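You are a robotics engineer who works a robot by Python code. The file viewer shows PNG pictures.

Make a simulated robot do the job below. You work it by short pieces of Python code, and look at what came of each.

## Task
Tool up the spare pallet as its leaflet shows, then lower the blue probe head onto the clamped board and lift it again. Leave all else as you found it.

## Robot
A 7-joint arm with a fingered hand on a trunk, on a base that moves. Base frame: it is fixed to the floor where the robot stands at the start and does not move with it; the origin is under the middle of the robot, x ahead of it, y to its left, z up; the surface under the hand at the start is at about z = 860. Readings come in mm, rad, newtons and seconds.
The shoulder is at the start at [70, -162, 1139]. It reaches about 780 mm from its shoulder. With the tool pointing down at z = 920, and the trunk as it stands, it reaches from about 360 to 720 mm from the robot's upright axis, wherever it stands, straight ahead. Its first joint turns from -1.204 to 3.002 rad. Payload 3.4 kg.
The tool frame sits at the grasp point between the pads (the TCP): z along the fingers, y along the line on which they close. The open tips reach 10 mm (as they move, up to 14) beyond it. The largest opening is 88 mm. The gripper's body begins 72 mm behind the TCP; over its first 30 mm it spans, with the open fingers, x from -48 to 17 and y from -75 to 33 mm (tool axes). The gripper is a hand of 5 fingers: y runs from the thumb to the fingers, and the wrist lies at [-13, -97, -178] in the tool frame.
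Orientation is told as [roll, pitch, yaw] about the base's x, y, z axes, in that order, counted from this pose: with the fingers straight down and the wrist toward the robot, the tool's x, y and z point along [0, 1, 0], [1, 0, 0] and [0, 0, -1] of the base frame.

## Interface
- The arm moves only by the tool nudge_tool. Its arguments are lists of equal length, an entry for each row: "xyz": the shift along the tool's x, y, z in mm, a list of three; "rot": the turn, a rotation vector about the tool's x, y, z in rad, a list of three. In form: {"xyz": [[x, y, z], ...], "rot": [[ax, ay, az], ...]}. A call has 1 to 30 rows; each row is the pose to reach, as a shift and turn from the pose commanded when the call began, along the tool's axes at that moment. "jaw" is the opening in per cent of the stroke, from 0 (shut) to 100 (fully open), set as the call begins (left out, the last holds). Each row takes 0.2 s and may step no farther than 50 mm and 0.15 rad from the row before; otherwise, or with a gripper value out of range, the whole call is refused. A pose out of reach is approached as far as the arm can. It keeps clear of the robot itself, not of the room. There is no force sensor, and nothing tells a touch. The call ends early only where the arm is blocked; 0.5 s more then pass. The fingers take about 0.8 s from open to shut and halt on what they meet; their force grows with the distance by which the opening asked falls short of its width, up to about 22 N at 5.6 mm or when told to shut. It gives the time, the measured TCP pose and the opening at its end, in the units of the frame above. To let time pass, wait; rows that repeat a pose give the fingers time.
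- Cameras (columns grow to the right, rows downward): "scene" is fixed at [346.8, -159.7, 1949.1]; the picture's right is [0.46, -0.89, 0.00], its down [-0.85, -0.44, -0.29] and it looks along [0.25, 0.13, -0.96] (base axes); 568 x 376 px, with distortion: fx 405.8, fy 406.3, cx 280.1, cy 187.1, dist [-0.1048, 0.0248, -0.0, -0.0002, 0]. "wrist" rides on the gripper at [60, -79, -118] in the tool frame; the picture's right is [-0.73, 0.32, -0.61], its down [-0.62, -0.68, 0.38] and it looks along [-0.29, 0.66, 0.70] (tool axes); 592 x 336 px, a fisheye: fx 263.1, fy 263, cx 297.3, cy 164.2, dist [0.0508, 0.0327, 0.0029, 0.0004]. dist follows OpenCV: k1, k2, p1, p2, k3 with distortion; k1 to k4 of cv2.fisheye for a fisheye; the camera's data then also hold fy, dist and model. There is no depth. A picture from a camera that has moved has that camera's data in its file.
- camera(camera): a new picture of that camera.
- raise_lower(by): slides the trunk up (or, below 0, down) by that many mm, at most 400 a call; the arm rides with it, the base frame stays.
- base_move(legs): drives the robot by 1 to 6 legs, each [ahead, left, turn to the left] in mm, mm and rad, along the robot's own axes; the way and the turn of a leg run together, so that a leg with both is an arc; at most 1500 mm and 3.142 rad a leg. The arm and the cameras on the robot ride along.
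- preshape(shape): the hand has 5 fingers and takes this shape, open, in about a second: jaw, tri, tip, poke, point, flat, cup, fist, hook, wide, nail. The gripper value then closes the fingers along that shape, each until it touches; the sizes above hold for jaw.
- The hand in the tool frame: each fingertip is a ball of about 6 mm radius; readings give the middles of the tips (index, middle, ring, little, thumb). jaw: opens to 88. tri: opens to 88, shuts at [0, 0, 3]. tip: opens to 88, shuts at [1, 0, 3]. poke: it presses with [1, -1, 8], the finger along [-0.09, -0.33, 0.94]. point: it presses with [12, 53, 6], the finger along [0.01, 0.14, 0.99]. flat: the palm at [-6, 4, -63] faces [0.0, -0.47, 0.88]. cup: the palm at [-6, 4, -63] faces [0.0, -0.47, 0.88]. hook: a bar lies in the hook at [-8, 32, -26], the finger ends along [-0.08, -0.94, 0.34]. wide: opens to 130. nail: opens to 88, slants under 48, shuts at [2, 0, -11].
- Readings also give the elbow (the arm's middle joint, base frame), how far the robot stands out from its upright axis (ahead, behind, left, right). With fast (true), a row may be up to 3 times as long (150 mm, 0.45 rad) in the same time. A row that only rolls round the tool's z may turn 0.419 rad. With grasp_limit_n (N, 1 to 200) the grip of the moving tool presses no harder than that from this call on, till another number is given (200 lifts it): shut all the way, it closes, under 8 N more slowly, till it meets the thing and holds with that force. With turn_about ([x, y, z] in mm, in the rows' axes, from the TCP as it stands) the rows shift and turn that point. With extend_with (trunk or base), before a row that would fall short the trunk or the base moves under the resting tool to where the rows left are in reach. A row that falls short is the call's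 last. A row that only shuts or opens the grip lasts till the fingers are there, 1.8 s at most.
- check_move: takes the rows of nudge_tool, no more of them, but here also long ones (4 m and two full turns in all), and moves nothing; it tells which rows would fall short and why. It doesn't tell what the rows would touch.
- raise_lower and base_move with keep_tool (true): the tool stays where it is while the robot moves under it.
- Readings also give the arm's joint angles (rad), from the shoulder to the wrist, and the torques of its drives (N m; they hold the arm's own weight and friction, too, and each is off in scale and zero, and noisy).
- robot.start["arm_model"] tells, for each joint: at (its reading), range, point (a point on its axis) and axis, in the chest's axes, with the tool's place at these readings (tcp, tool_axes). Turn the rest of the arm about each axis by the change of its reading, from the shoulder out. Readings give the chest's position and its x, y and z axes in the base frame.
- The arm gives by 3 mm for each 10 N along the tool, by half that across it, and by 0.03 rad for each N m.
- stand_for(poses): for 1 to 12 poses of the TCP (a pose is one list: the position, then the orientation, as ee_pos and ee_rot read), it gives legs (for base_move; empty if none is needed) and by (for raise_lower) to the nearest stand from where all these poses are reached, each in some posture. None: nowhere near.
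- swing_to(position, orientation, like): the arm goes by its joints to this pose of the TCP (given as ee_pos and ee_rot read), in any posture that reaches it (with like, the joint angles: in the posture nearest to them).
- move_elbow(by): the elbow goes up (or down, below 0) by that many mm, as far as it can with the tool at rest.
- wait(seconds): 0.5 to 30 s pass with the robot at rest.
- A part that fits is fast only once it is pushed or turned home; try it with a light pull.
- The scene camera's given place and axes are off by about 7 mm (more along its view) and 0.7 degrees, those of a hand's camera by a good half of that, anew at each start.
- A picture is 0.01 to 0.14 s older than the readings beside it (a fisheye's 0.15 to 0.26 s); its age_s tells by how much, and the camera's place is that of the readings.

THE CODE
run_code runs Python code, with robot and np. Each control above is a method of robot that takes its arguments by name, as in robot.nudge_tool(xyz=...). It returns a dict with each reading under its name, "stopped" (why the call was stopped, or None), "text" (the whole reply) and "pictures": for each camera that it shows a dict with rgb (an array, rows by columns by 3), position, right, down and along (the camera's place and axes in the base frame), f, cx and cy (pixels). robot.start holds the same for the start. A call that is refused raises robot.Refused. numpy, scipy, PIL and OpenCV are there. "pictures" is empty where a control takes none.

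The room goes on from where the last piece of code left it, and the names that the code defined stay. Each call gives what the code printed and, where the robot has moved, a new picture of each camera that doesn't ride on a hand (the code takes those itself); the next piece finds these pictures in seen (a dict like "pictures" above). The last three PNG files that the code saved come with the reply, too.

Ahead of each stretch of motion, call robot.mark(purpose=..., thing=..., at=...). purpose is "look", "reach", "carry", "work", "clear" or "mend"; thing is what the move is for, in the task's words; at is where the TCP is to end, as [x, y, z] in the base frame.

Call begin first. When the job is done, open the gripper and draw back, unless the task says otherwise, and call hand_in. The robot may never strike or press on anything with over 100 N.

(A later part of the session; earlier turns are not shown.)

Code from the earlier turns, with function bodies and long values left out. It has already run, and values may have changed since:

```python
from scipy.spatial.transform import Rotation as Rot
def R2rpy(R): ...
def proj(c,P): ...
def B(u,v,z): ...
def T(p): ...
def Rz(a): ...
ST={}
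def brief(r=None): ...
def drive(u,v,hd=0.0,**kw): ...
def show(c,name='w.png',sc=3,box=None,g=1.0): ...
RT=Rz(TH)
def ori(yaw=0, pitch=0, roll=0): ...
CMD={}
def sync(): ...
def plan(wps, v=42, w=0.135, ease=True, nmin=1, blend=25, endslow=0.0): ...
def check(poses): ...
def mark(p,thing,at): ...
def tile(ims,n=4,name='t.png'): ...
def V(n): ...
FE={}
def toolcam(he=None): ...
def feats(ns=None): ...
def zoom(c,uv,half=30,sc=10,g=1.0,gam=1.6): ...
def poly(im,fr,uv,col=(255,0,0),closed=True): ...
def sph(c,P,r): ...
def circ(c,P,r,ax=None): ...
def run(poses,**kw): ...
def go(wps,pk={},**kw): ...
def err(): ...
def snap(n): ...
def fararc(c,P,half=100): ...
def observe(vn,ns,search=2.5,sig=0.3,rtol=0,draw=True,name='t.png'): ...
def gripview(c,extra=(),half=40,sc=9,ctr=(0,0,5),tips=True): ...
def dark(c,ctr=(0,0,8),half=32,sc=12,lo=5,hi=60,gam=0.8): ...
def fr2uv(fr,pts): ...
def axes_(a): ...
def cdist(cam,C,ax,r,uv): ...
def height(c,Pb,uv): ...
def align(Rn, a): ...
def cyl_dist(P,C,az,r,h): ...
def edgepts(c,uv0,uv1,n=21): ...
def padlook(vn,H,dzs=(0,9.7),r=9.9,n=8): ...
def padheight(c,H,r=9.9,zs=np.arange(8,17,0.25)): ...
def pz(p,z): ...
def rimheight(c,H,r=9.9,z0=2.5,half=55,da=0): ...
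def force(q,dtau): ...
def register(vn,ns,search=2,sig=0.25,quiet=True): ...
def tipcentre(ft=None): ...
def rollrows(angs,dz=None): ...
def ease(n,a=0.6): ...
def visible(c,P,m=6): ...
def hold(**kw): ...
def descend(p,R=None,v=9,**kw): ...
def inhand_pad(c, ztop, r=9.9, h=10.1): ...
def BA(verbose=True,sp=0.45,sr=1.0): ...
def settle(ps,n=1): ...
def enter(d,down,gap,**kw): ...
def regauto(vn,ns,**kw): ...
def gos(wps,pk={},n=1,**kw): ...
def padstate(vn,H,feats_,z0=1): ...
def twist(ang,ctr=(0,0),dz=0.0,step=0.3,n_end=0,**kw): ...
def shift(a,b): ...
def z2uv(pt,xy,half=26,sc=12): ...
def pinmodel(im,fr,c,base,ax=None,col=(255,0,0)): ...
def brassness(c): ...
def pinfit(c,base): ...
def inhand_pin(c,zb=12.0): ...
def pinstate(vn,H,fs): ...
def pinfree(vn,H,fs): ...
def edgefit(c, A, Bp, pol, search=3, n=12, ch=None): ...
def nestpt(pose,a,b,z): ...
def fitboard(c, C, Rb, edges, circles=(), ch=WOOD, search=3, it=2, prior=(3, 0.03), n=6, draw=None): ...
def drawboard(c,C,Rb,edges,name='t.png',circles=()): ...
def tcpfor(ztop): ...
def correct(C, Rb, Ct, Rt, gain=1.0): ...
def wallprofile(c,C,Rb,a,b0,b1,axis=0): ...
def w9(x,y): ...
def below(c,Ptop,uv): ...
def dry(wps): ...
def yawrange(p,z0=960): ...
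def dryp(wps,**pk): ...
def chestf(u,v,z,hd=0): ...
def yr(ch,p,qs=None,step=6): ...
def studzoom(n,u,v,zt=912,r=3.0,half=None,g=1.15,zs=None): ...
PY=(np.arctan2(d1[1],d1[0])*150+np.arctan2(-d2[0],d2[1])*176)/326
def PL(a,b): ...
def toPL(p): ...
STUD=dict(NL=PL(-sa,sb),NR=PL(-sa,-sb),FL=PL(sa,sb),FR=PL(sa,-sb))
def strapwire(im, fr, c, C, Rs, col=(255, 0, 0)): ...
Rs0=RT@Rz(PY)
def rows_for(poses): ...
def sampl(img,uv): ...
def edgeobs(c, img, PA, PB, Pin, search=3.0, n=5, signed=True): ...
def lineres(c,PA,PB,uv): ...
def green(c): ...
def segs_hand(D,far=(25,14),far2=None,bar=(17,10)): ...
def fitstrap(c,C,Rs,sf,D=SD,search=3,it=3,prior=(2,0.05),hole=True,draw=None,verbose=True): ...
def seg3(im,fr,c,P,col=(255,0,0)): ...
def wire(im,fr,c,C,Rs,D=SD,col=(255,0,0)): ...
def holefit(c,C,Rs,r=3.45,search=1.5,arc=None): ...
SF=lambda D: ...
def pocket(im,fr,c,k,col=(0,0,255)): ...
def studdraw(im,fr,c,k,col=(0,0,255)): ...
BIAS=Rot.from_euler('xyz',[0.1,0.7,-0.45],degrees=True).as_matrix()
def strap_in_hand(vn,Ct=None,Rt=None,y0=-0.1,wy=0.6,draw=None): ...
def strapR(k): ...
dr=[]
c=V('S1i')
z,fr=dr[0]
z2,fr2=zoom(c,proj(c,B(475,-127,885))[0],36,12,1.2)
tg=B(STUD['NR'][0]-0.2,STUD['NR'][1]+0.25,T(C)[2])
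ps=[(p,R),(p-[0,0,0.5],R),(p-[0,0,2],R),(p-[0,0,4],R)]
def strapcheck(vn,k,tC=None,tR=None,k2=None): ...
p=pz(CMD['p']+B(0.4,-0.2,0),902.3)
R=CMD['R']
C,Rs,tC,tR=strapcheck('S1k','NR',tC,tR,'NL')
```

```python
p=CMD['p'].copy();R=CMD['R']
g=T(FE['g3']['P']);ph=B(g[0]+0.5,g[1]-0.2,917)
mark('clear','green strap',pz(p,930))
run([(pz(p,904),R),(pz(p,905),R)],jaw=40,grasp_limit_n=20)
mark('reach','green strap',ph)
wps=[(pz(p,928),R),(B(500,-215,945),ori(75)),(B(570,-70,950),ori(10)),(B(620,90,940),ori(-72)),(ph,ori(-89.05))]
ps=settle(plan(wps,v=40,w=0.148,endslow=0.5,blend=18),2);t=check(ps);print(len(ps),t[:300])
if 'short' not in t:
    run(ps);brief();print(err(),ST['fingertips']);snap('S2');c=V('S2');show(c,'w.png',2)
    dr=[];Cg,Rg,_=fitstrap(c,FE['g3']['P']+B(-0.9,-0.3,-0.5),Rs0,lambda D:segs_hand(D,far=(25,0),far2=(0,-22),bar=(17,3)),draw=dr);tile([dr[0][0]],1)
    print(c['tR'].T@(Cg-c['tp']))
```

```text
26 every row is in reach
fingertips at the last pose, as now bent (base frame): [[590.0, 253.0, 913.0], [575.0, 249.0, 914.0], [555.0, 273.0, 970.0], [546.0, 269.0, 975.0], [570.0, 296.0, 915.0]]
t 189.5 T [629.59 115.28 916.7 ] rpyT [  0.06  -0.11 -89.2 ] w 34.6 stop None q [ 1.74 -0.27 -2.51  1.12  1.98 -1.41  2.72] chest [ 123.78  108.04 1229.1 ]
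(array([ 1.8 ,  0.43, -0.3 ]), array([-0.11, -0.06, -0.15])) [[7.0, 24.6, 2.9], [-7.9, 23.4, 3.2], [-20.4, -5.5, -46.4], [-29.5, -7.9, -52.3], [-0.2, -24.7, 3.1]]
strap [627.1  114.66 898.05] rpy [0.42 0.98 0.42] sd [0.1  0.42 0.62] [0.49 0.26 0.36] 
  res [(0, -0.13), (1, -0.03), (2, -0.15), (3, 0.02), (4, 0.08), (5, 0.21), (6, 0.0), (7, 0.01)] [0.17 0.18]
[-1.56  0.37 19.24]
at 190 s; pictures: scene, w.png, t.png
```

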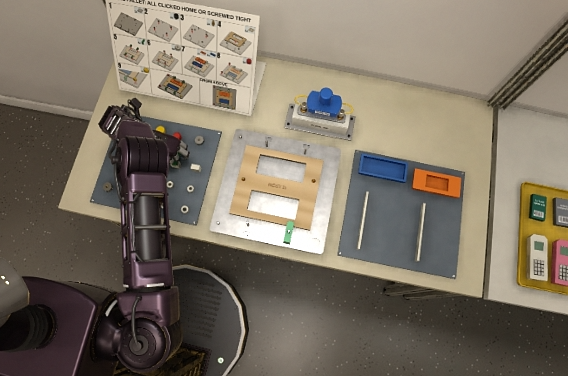

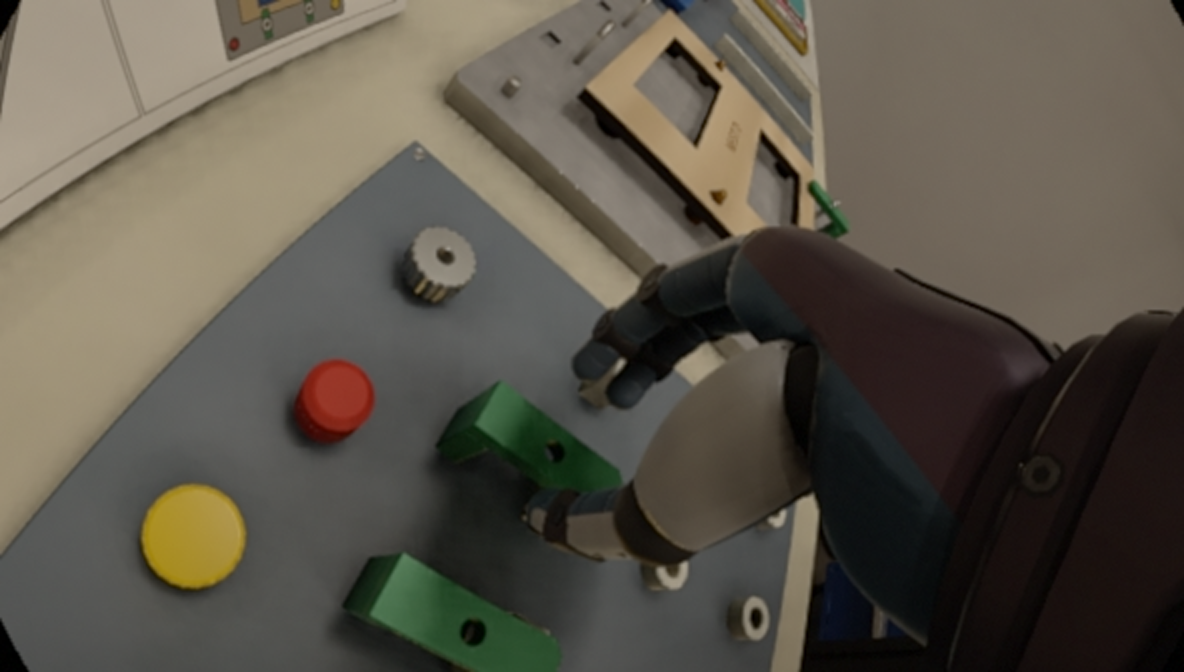

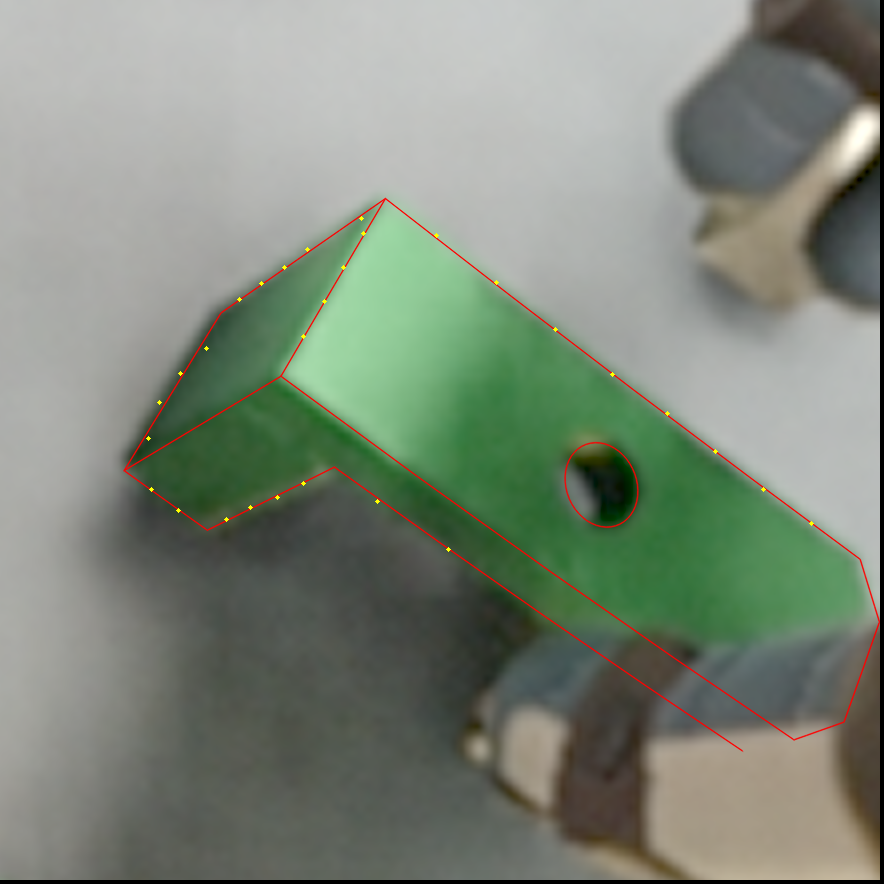

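```python
R=CMD['R'];pg=pz(CMD['p'],897.6)+B(0.6,-0.2,0)
mark('reach','green strap',pg)
run(plan([(pg,R)],v=9),jaw=34)
hold(jaw=0,grasp_limit_n=7);brief();print(ST['fingertips'])
su,sv=STUD['NL'];ph=B(su-1.2,sv,923.5);Rh_=ori(89.6,-0.7,0.5)
wps=[(pz(pg,925),R),(B(612,75,952),ori(-40)),(B(565,-20,956),ori(40)),(B(492,-116,954),ori(87)),(pz(ph,948),Rh_),(ph,Rh_)]
ps=settle(plan(wps,v=36,w=0.148,endslow=1.0,blend=18),3);t=check(ps);print(len(ps),t[:300])
if 'short' not in t:
    mark('carry','green strap',ph)
    run(ps);brief();print(err(),ST['fingertips']);snap('S2h');show(V('S2h'),'w.png',2)
    C,Rs,tC,tR=strapcheck('S2h','NL');ims=observe('S2h',['pegN','sl4'],search=2)
```

```text
t 191.9 T [627.99 113.95 897.4 ] rpyT [  0.06  -0.11 -89.2 ] w 15.0 stop None q [ 1.68 -0.28 -2.53  1.07  1.95 -1.4   2.72] chest [ 123.78  108.04 1229.1 ]
[[6.2, 12.0, 2.4], [-7.4, 13.7, 3.5], [-20.9, -5.7, -47.4], [-31.3, -6.7, -51.4], [-0.1, -14.6, 2.5]]
28 every row is in reach
fingertips at the last pose, as now bent (base frame): [[490.0, 12.0, 921.0], [504.0, 16.0, 921.0], [522.0, 1.0, 971.0], [532.0, 2.0, 976.0], [503.0, -13.0, 922.0]]
t 198.4 T [ 481.86 -127.35  924.  ] rpyT [ 0.74 -0.46 89.28] w 13.9 stop None q [ 1.62  1.32 -2.09  1.94  2.11 -0.82 -1.31] chest [ 122.11  106.84 1228.7 ]
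(array([-1.58, -0.04,  0.5 ]), array([-0.24,  0.25, -0.32])) [[8.1, 11.1, 2.3], [-7.0, 12.9, 3.5], [-22.0, -3.9, -54.9], [-30.4, -5.2, -59.1], [-0.3, -13.6, 3.0]]
strap [ 483.37 -127.89  924.64] rpy [  0.59   1.81 179.9 ] sd [0.1  0.34 0.44] [0.45 0.24 0.34] 
  res [(0, -0.06), (1, -0.2), (2, 0.27), (3, -0.19), (4, 0.19), (5, 0.04), (6, 0.18), (7, -0.1)] [0.12 0.04]
in tool [-1.29 -0.36 -1.02] -> [-1.41 -0.2  -0.79] at [ 483.5  -127.74  924.4 ] [   0.5     1.11 -179.65]
off stud [-1.14 -0.42]
S2h pegN d [0.17 0.93] r 3.8 s 1.27
S2h sl4 d [0.68 1.64] r 10.1 s 1.68
at 198 s; pictures: scene, w.png, t.png
```

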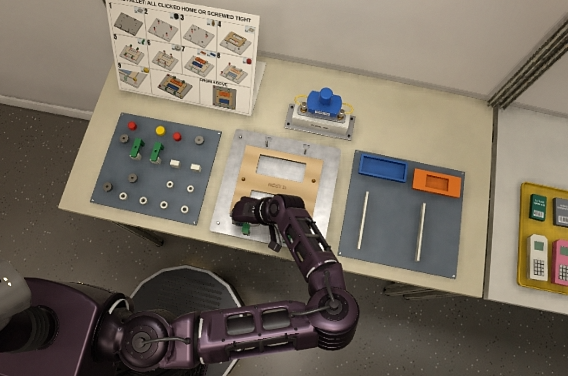

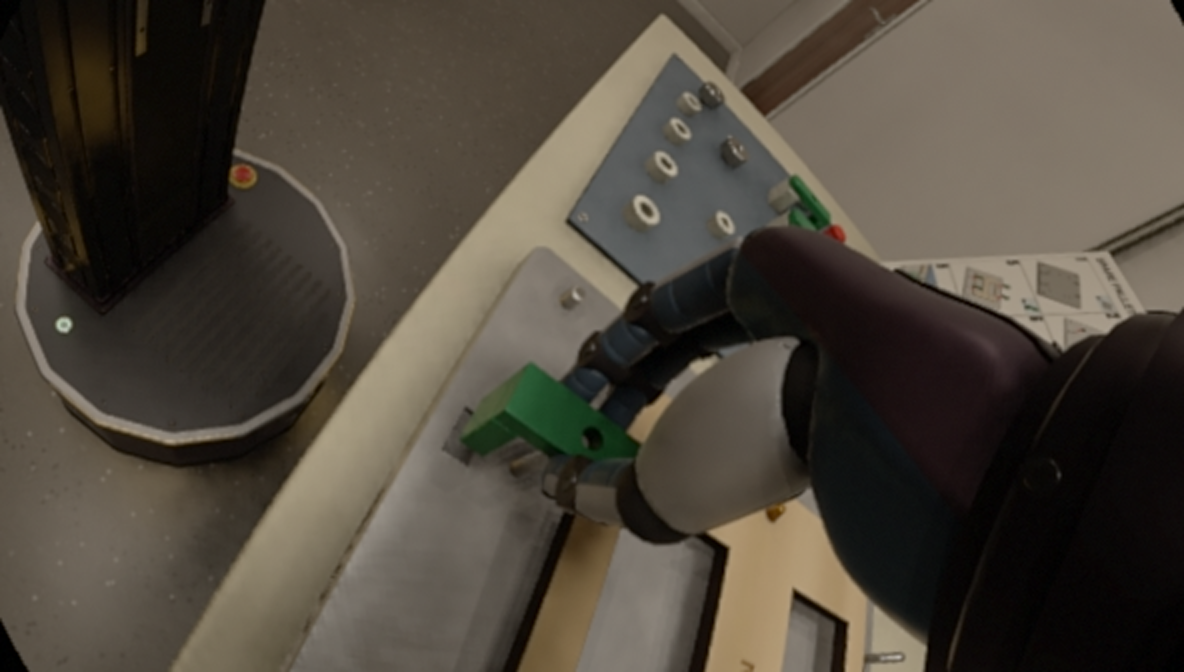

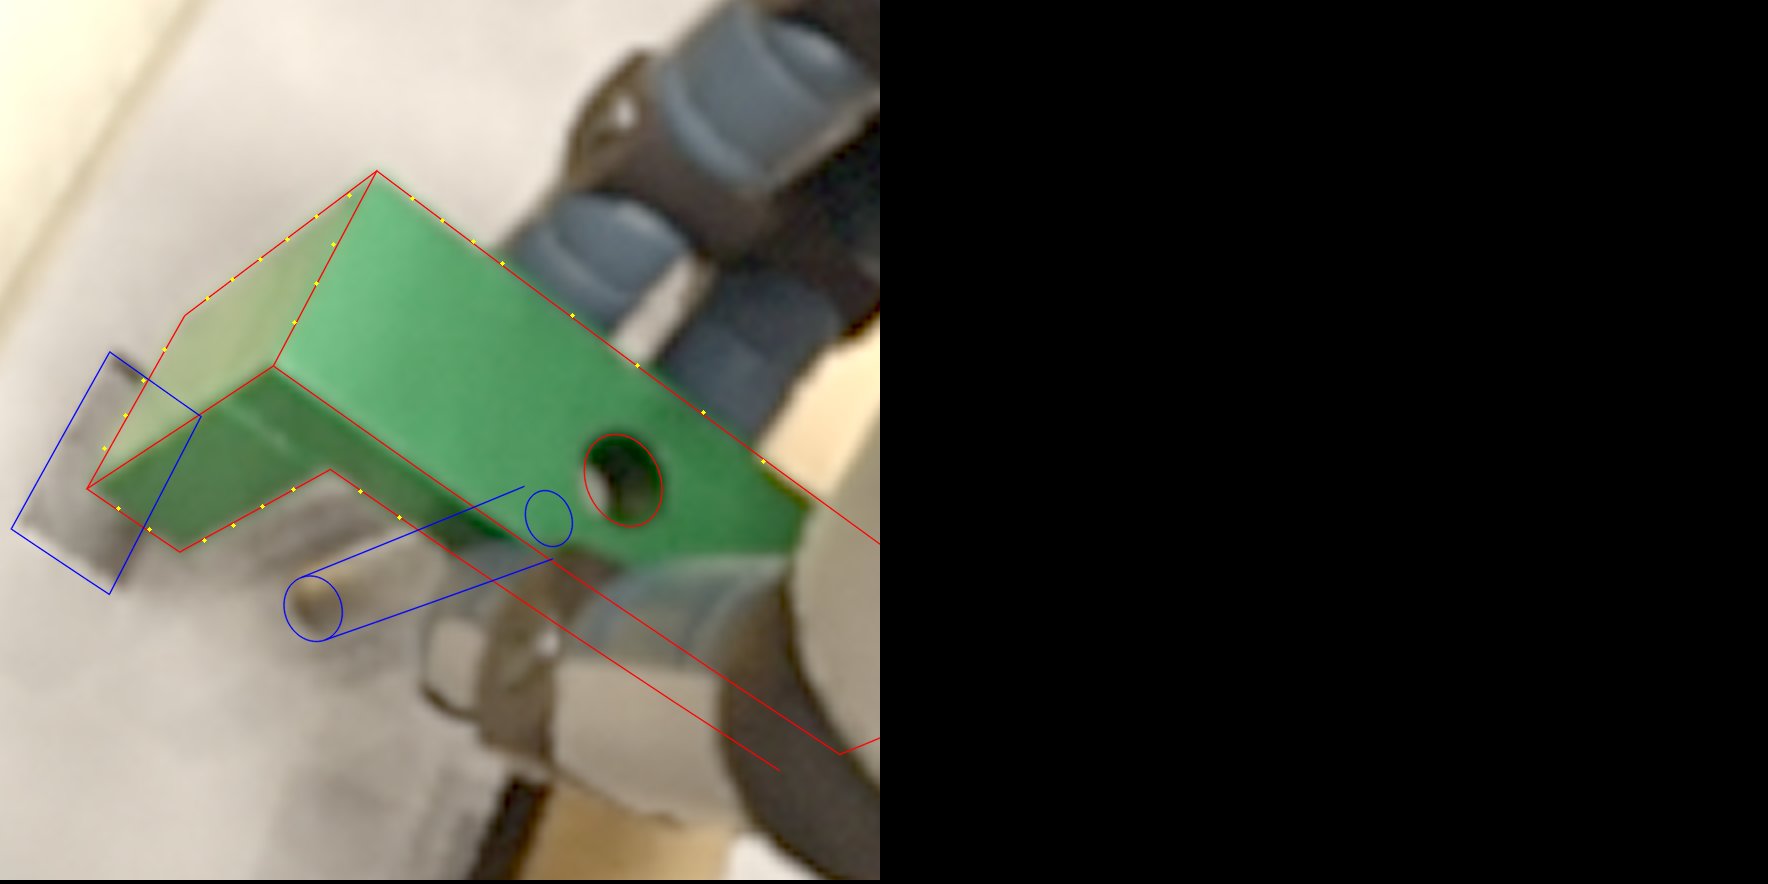

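```python
tg=C+B(1.0,0.6,0)
p,R=correct(C,Rs,tg,strapR('NL'),0.8);print(T(p-CMD['p']),np.degrees(R2rpy(RT.T@R)))
mark('carry','green strap',pz(p,902))
ps=[(p-[0,0,dz],R) for dz in(1,2.5,4.5,7)]
run(settle(ps,2));brief();print(err());snap('S2j')
C,Rs,tC,tR=strapcheck('S2j','NL',tC,tR)
```

```text
[0.98 0.61 0.  ] [ 1.39 -1.08 90.08]
t 199.7 T [ 483.22 -126.89  917.  ] rpyT [ 1.26 -0.86 89.74] w 13.9 stop None q [ 1.59  1.3  -2.09  1.91  2.14 -0.82 -1.35] chest [ 122.02  106.86 1228.7 ]
(array([-1.19, -0.18,  0.5 ]), array([-0.23, -0.13, -0.34]))
strap [ 484.87 -127.1   918.22] rpy [   0.18    0.86 -179.92] sd [0.1  0.37 0.47] [0.45 0.25 0.36] 
  res [(0, -0.02), (1, -0.28), (2, 0.26), (3, -0.08), (4, 0.02), (5, 0.19), (6, 0.04), (7, -0.22)] [0.21 0.01]
in tool [-1.26 -0.19 -0.81] -> [-1.31 -0.13 -0.73] at [ 484.91 -127.04  918.14] [   0.08    0.16 -179.48]
off stud [0.28 0.28]
at 200 s; pictures: scene, t.png
```

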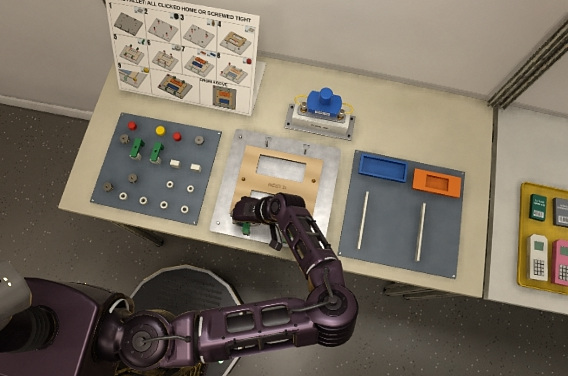

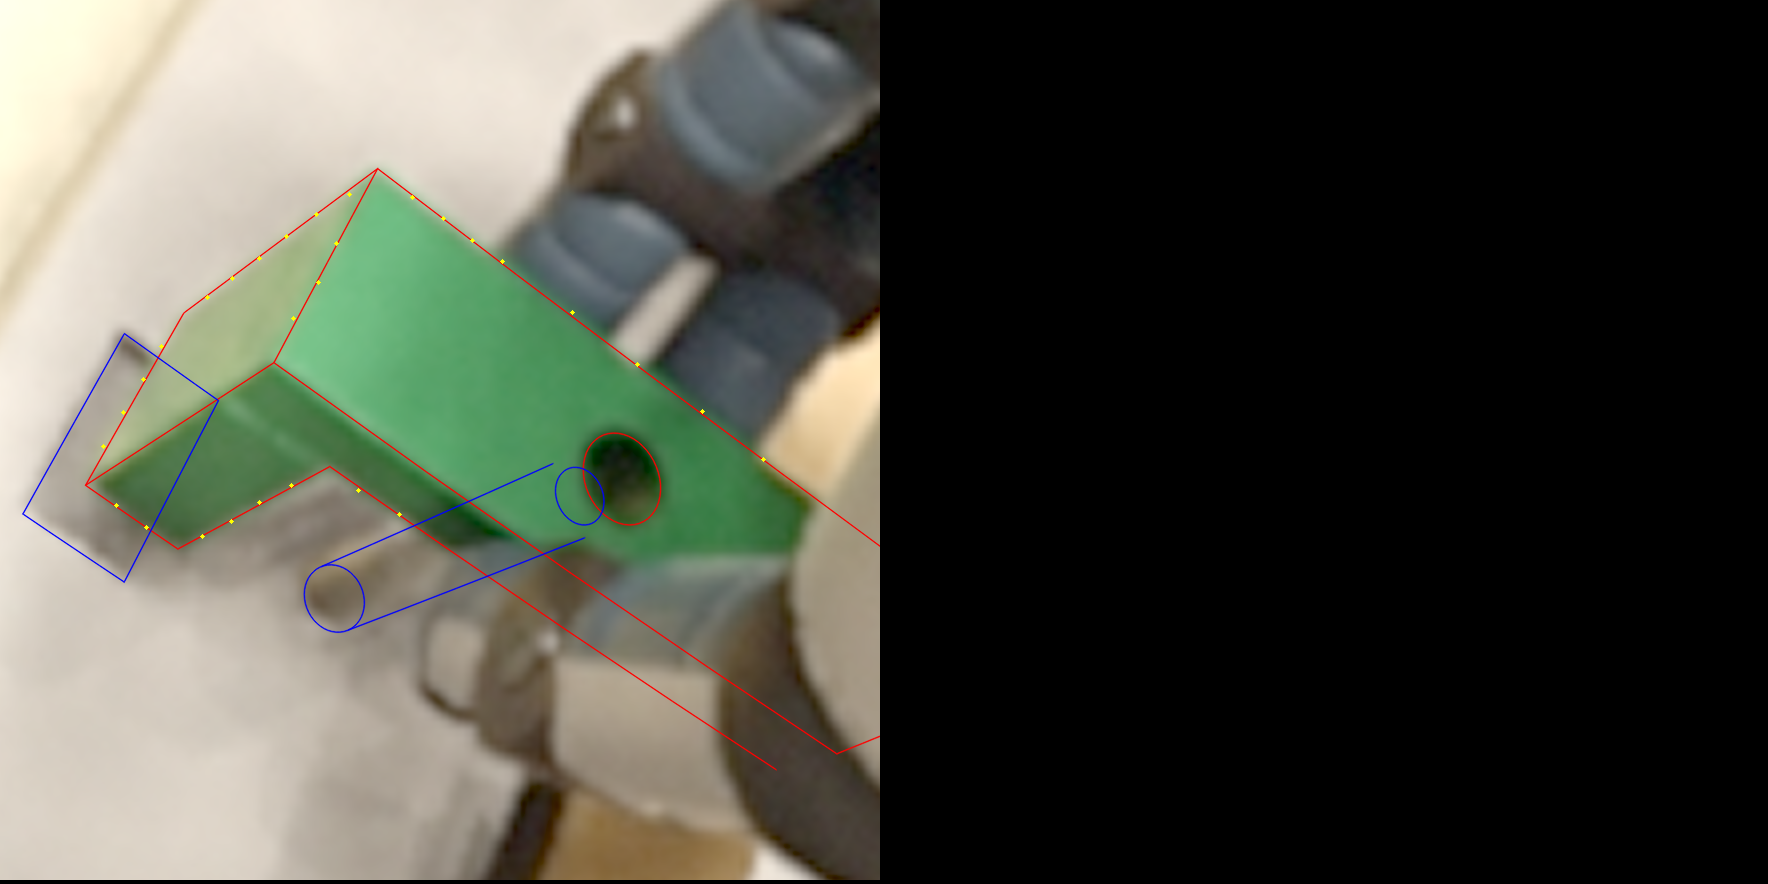

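```python
p=pz(CMD['p'],901.7);R=CMD['R']
run(settle(plan([(p,R)],v=3.8,ease=False),2));brief();print(err());snap('S2k')
C,Rs,tC,tR=strapcheck('S2k','NL',tC,tR)
PT3=dict(g1=(627,235,900),n1=(649,286,882),n2=(500,284,882),NL=(484.6,-127.3,920),NR=(486.5,-237.3,920),FL=(717.6,-123.4,920),FR=(719.4,-233.4,920))
for st in[(170,60,1250),(170,60,1300),(200,80,1270),(200,80,1330),(210,120,1270),(190,40,1300)]:
    print(st,{k:yr(chestf(*st),B(*p)) for k,p in PT3.items()})
```

```text
t 201.0 T [ 483.71 -126.61  902.2 ] rpyT [ 1.15 -0.86 89.74] w 13.9 stop None q [ 1.55  1.28 -2.09  1.89  2.14 -0.79 -1.38] chest [ 121.6   106.87 1228.8 ]
(array([-0.7,  0.1,  0.5]), array([-0.23, -0.25, -0.35]))
strap [ 485.13 -127.21  904.16] rpy [   0.81    0.16 -178.82] sd [0.11 0.44 0.56] [0.75 0.28 0.38] 
  res [(0, -0.21), (1, -0.45), (2, 0.22), (4, 0.06), (5, 0.41), (6, 0.05), (7, -0.27)] [0.49 0.2 ]
in tool [-1.37 -0.11 -1.64] -> [-1.38 -0.1  -1.63] at [ 485.13 -127.2   904.15] [   0.71   -0.55 -178.38]
off stud [0.5  0.12]
(170, 60, 1250) {'g1': [-18, 132], 'n1': [0, 102], 'n2': [18, 156], 'NL': None, 'NR': [-12, 192], 'FL': [-96, 108], 'FR': [-108, 90]}
(170, 60, 1300) {'g1': [-18, 126], 'n1': [6, 90], 'n2': [18, 150], 'NL': [-6, 258], 'NR': [-36, 228], 'FL': [-102, 36], 'FR': [24, 84]}
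(200, 80, 1270) {'g1': [-18, 150], 'n1': [-6, 120], 'n2': [24, 168], 'NL': None, 'NR': [-24, 198], 'FL': [-108, 114], 'FR': [-114, 90]}
(200, 80, 1330) {'g1': [-18, 138], 'n1': [-6, 102], 'n2': [18, 162], 'NL': [-6, 246], 'NR': [-42, 36], 'FL': [-114, 36], 'FR': [24, 84]}
(210, 120, 1270) {'g1': [-30, 162], 'n1': [-18, 138], 'n2': [24, 114], 'NL': [24, 228], 'NR': [-48, 168], 'FL': [-114, 114], 'FR': [-120, 84]}
(190, 40, 1300) {'g1': [-6, 126], 'n1': [18, 90], 'n2': [24, 144], 'NL': [18, 258], 'NR': [-24, 228], 'FL': [-102, 42], 'FR': [30, 96]}
at 201 s; pictures: scene, t.png
```

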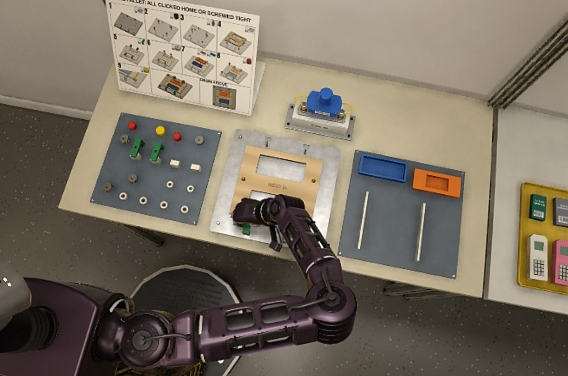

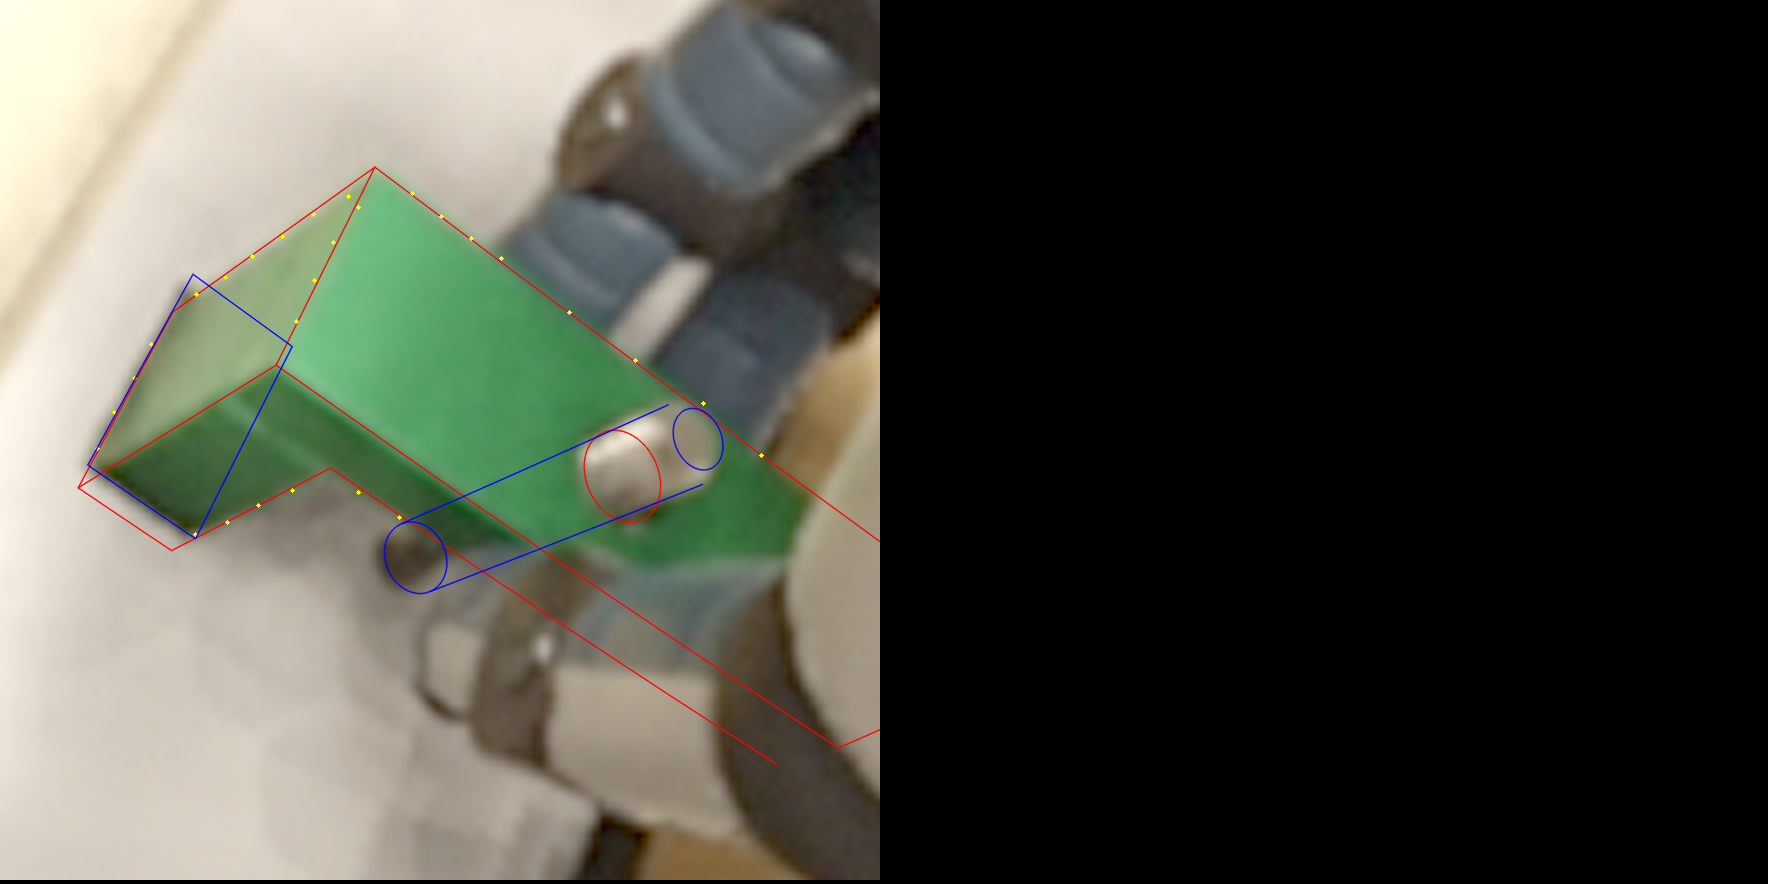

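```python
p=CMD['p'].copy();R=CMD['R']
g=T(FE['g2']['P']);ph=B(g[0]+1.5,g[1]-0.3,917)
mark('clear','green strap',pz(p,930))
run([(pz(p,903.5),R),(pz(p,904.5),R)],jaw=40,grasp_limit_n=20)
mark('reach','green strap',ph)
wps=[(pz(p,932),R),(B(520,-50,945),ori(91)),(B(618,160,938),ori(91)),(ph,ori(91))]
ps=settle(plan(wps,v=42,w=0.148,endslow=0.8,blend=18),2);t=check(ps);print(len(ps),t[:300])
def segs_toe(D,far=(-24,-12),far2=(-10,14),bar=(-24,-12)):
    H,W,T_,th=D['H'],D['W'],D['T'],D['th']
    return [((far[0],W,0),(far[1],W,0),(-15,0,0),'g',4),((far2[0],W,0),(far2[1],W,0),(0,0,0),'g',4),((-T_,W-5,-th),(-T_,-W+5,-th),(-20,0,0),'g',3),
       ((bar[0],-W,-th),(bar[1],-W,-th),(-18,-W,0),'g',4),((-T_,W-5,0),(-T_,-W+5,0),(-20,0,0),'l',3),((bar[0],-W,0),(bar[1]+4,-W,0),(-18,0,0),'l',4)]
if 'short' not in t:
    run(ps);brief();print(err(),ST['fingertips']);snap('S3');c=V('S3');show(c,'w.png',2)
    z,fr=zoom(c,proj(c,FE['g2']['P'])[0],55,10,1.5,2.0);wire(z,fr,c,FE['g2']['P']-[0,0,0.8],Rs0);tile([z],1)
```

```text
14 every row is in reach
fingertips at the last pose, as now bent (base frame): [[547.0, 351.0, 914.0], [562.0, 355.0, 914.0], [582.0, 333.0, 970.0], [592.0, 335.0, 974.0], [568.0, 308.0, 914.0]]
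t 205.2 T [627.36 175.72 917.9 ] rpyT [-0.17  0.17 91.  ] w 35.6 stop None q [ 1.47  0.29 -1.93  1.31  2.1  -0.68 -0.88] chest [ 123.9   108.12 1237.4 ]
(array([-0.34,  1.07,  0.9 ]), array([-0.17, -0.17, -0.  ])) [[8.4, 25.1, 3.1], [-7.1, 23.5, 2.6], [-20.3, -6.0, -45.9], [-30.6, -7.7, -52.0], [0.1, -25.5, 2.7]]
at 205 s; pictures: scene, w.png, t.png
```

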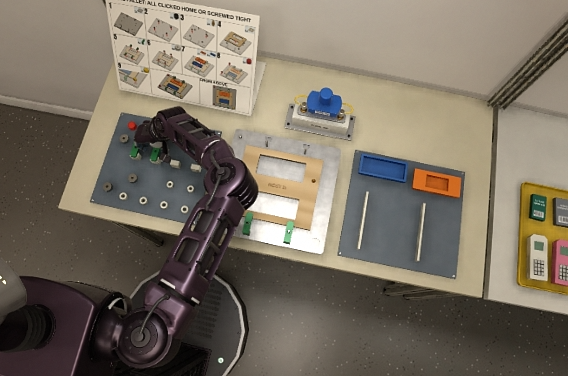

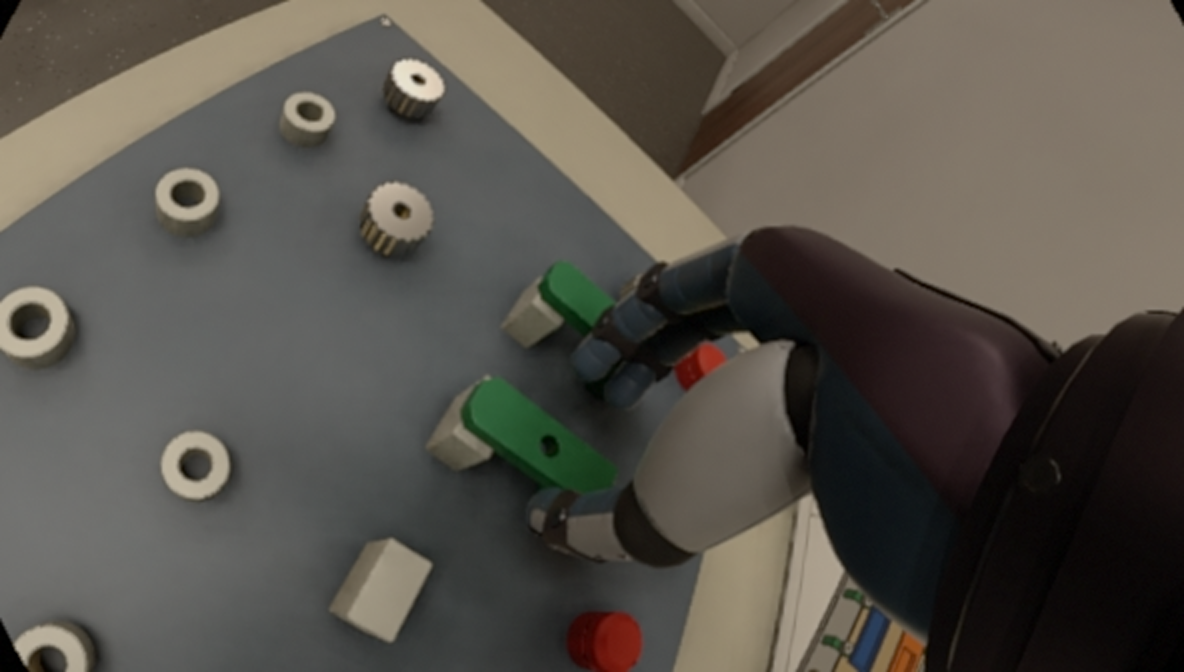

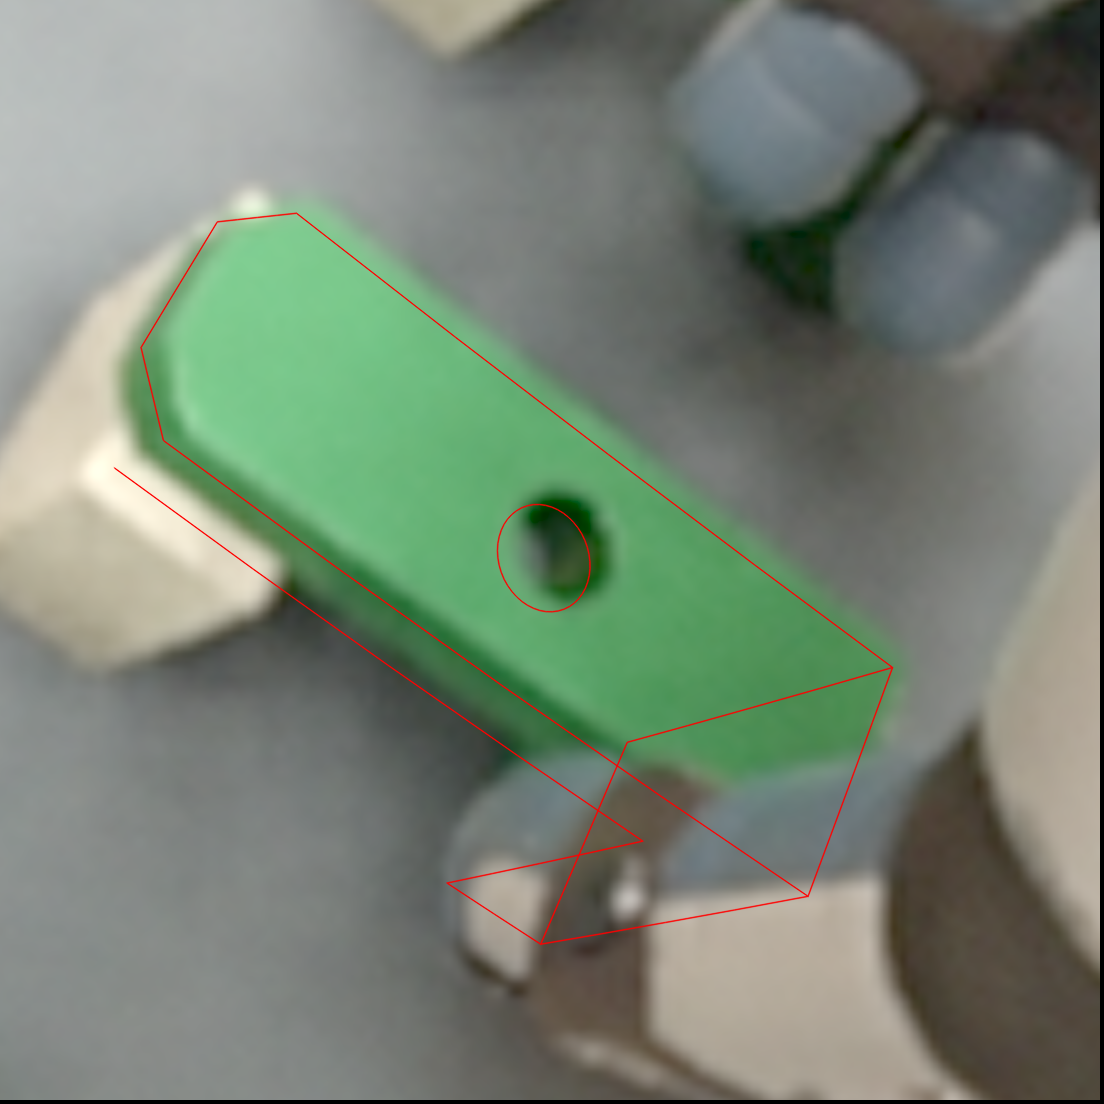

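```python
c=V('S3')
ims=observe('S3',['g2','n2','n3','sl1','sl2','sl3'],search=3)
dr=[];Cg,Rg,_=fitstrap(c,FE['g2']['P']+B(1,1.5,-0.8),Rs0,lambda D:segs_toe(D,far2=(-10,24),bar=(-24,0)),draw=dr,prior=(2,0.02));print(c['tR'].T@(Cg-c['tp']),T(c['tp']))
tile([dr[0][0]],1);tile(ims,3,'w.png')
```

```text
S3 g2 d [0.71 1.35] r 3.0 s 1.18
S3 n2 d [0.15 2.23] r 12.7 s 2.3
S3 n3 d [0.29 2.06] r 12.7 s 1.66
S3 sl1 d [0.07 1.32] r 10.1 s 1.89
S3 sl2 d [0.15 1.09] r 10.1 s 2.03
S3 sl3 d [0.82 1.39] r 10.1 s 1.62
strap [627.45 176.82 897.92] rpy [ 1.28 -1.35  0.09] sd [0.13 0.43 0.7 ] [0.91 0.92 0.6 ] 
  res [(0, -0.09), (1, -0.08), (2, -0.48), (3, 0.18), (4, 0.14), (5, 0.02)] [0.2  0.08]
[ 0.88  0.96 19.6 ] [628.32 175.92 917.52]
at 205 s; pictures: t.png, w.png
```

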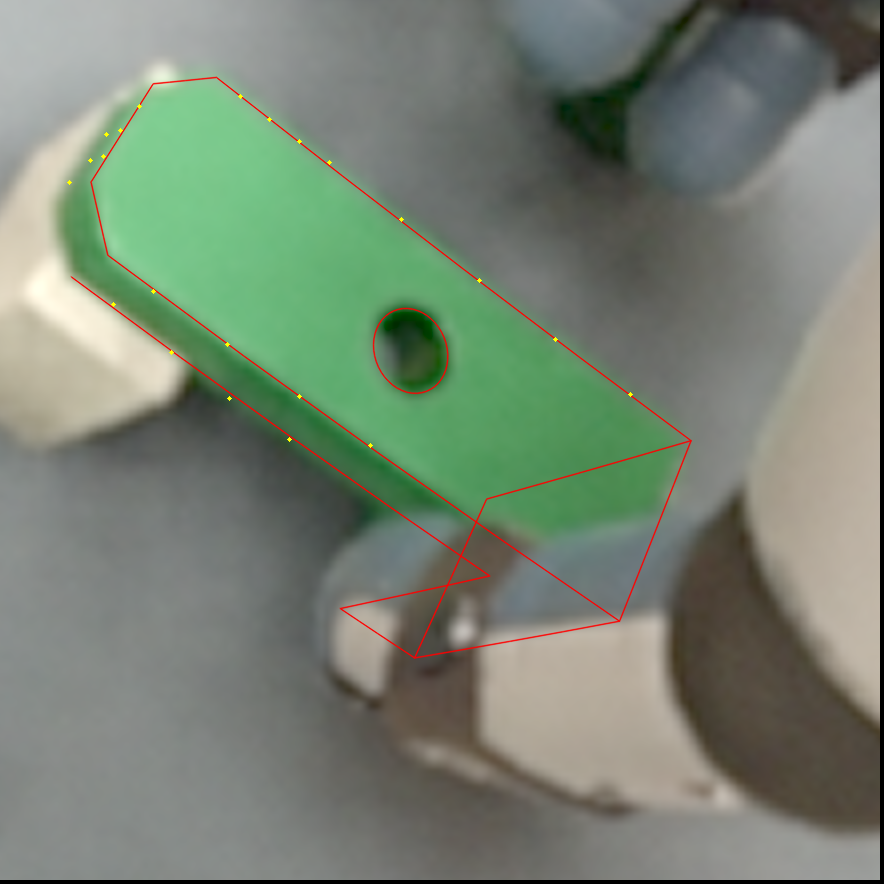

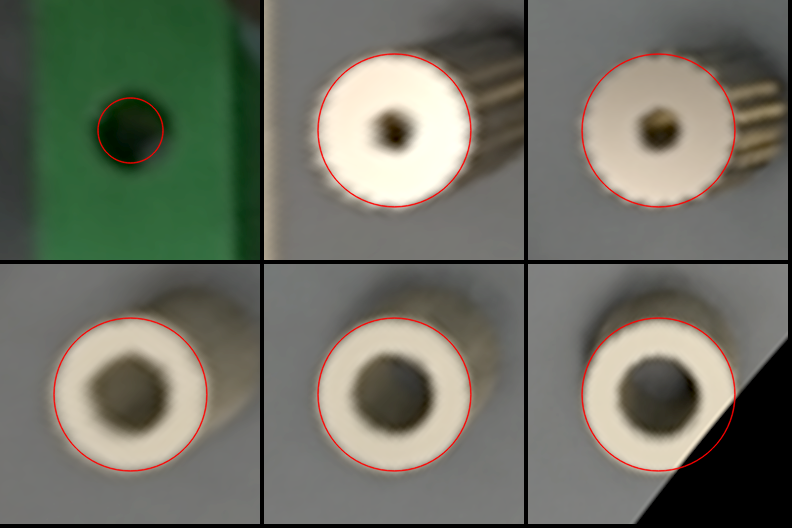

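```python
BIAS_T=Rs0.T@Rg
R=CMD['R'];pg=pz(CMD['p'],897.4)+B(0.4,0.5,0)
mark('reach','green strap',pg)
run(plan([(pg,R)],v=9),jaw=34)
hold(jaw=0,grasp_limit_n=7);brief();print(ST['fingertips'])
su,sv=STUD['FR'];ph=B(su+1.5,sv,923.5)
mark('carry','green strap',ph)
run(plan([(pz(pg,925),R),(B(630,150,957),R)],v=28,blend=14));brief();e0=np.array(ST['ee_pos'])-CMD['p'];print(T(e0))
r=drive(198,48);print(r['text'][:200]);sync();brief()
wps=[(B(716,-60,958),ori(91)),(pz(ph,955),ori(91)),(ph,ori(91))]
ps=settle(plan(wps,v=40,w=0.148,endslow=1.2,blend=16),3);t=check(ps);print(len(ps),t[:400])
```

```text
t 207.4 T [629.5  173.69 897.5 ] rpyT [-0.17  0.17 91.  ] w 13.9 stop None q [ 1.42  0.28 -1.92  1.26  2.08 -0.67 -0.92] chest [ 124.    108.09 1237.4 ]
[[7.3, 11.1, 2.7], [-6.8, 12.0, 3.1], [-20.5, -4.5, -48.5], [-29.1, -6.8, -53.0], [0.2, -15.4, 1.5]]
t 208.8 T [630.65 148.23 958.5 ] rpyT [-0.17  0.11 91.  ] w 13.7 stop None q [ 1.54  0.38 -1.9   1.4   2.1  -0.73 -0.86] chest [ 124.33  107.38 1238.6 ]
[ 0.65 -1.77  1.5 ]
t: 210.4
ee_pos: [659.8, 258.5, 956.2]
ee_rot: [0.0, 0.002, 1.846]
width: 13.6
shape: tri
fingertips: [[7.0, 11.6, 4.3], [-8.0, 11.8, 3.7], [-20.7, -4.3, -55.6], [-30.9, -5.1, -59.0], [-1.9, -15.8, 2.
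t 210.4 T [704.22  78.92 956.2 ] rpyT [ 0.    0.11 90.77] w 13.6 stop None q [ 1.54  0.38 -1.9   1.4   2.1  -0.73 -0.86] chest [ 198.53   40.81 1238.6 ]
14 every row is in reach
fingertips at the last pose, as now bent (base frame): [[746.0, -30.0, 920.0], [761.0, -25.0, 921.0], [777.0, -37.0, 979.0], [787.0, -35.0, 983.0], [761.0, -53.0, 922.0]]
at 210 s; pictures: scene
```

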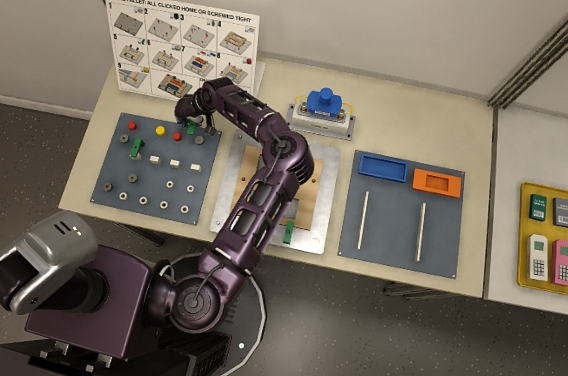

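```python
CMD['p']=CMD['p']-0.7*e0
ps=settle(plan(wps,v=40,w=0.148,endslow=1.2,blend=16),3)
run(ps);brief();print(err(),ST['fingertips']);snap('S3h');c=V('S3h');show(c,'w.png',2)
SFT=lambda D:segs_toe(D,far=(-24,-13),far2=(-11,13),bar=(-24,-11))
def strap_in_hand(vn,Ct=None,Rt=None,y0=-0.3,wy=0.7,draw=None,toe=True):
    c=V(vn)
    Ct=np.array([1.5,y0,-1]) if Ct is None else Ct
    Rt=np.diag([-1.,1,-1])@BIAS_T if Rt is None else Rt
    C,Rs,_=fitstrap(c,c['tp']+c['tR']@Ct,c['tR']@Rt,SFT,draw=draw,prior=(2,0.03))
    t=c['tR'].T@(C-c['tp']);d=c['tR'].T@(C-c['position']);d/=np.linalg.norm(d)
    t2=t+d*(y0-t[1])/d[1]*wy;C2=c['tp']+c['tR']@t2;R2=Rs@BIAS_T.T
    print('in tool',t,'->',t2,'at',T(C2),np.degrees(Rot.from_matrix(RT.T@R2).as_euler('xyz')))
    return C2,R2,t,c['tR'].T@Rs
C,Rs,tC,tR=strapcheck('S3h','FR',None,None,'FL')
```

```text
t 213.2 T [ 719.78 -234.69  925.5 ] rpyT [-0.06  0.17 90.77] w 13.7 stop None q [ 1.35  0.85 -1.71  0.98  2.3  -1.23 -1.68] chest [ 197.12   40.56 1242.4 ]
(array([-1.16, -1.28,  2.  ]), array([-0.17, -0.06, -0.23])) [[7.0, 11.6, 4.3], [-8.0, 11.8, 3.7], [-20.9, -3.9, -55.3], [-30.9, -5.1, -59.0], [0.2, -15.2, 1.3]]
strap [ 718.72 -236.1   926.79] rpy [ 0.41 -1.05  0.99] sd [0.12 0.35 0.49] [0.75 0.8  0.58] 
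  res [(0, 0.02), (1, -0.06), (2, 0.01), (3, 0.07), (4, -0.06), (5, -0.04)] [0.04 0.02]
in tool [ 1.11 -1.01 -0.85] -> [ 0.72 -0.51 -0.09] at [ 719.1  -235.6   926.03] [-0.87  0.31  1.84]
off stud [-0.34 -2.19]
at 213 s; pictures: scene, w.png, t.png
```

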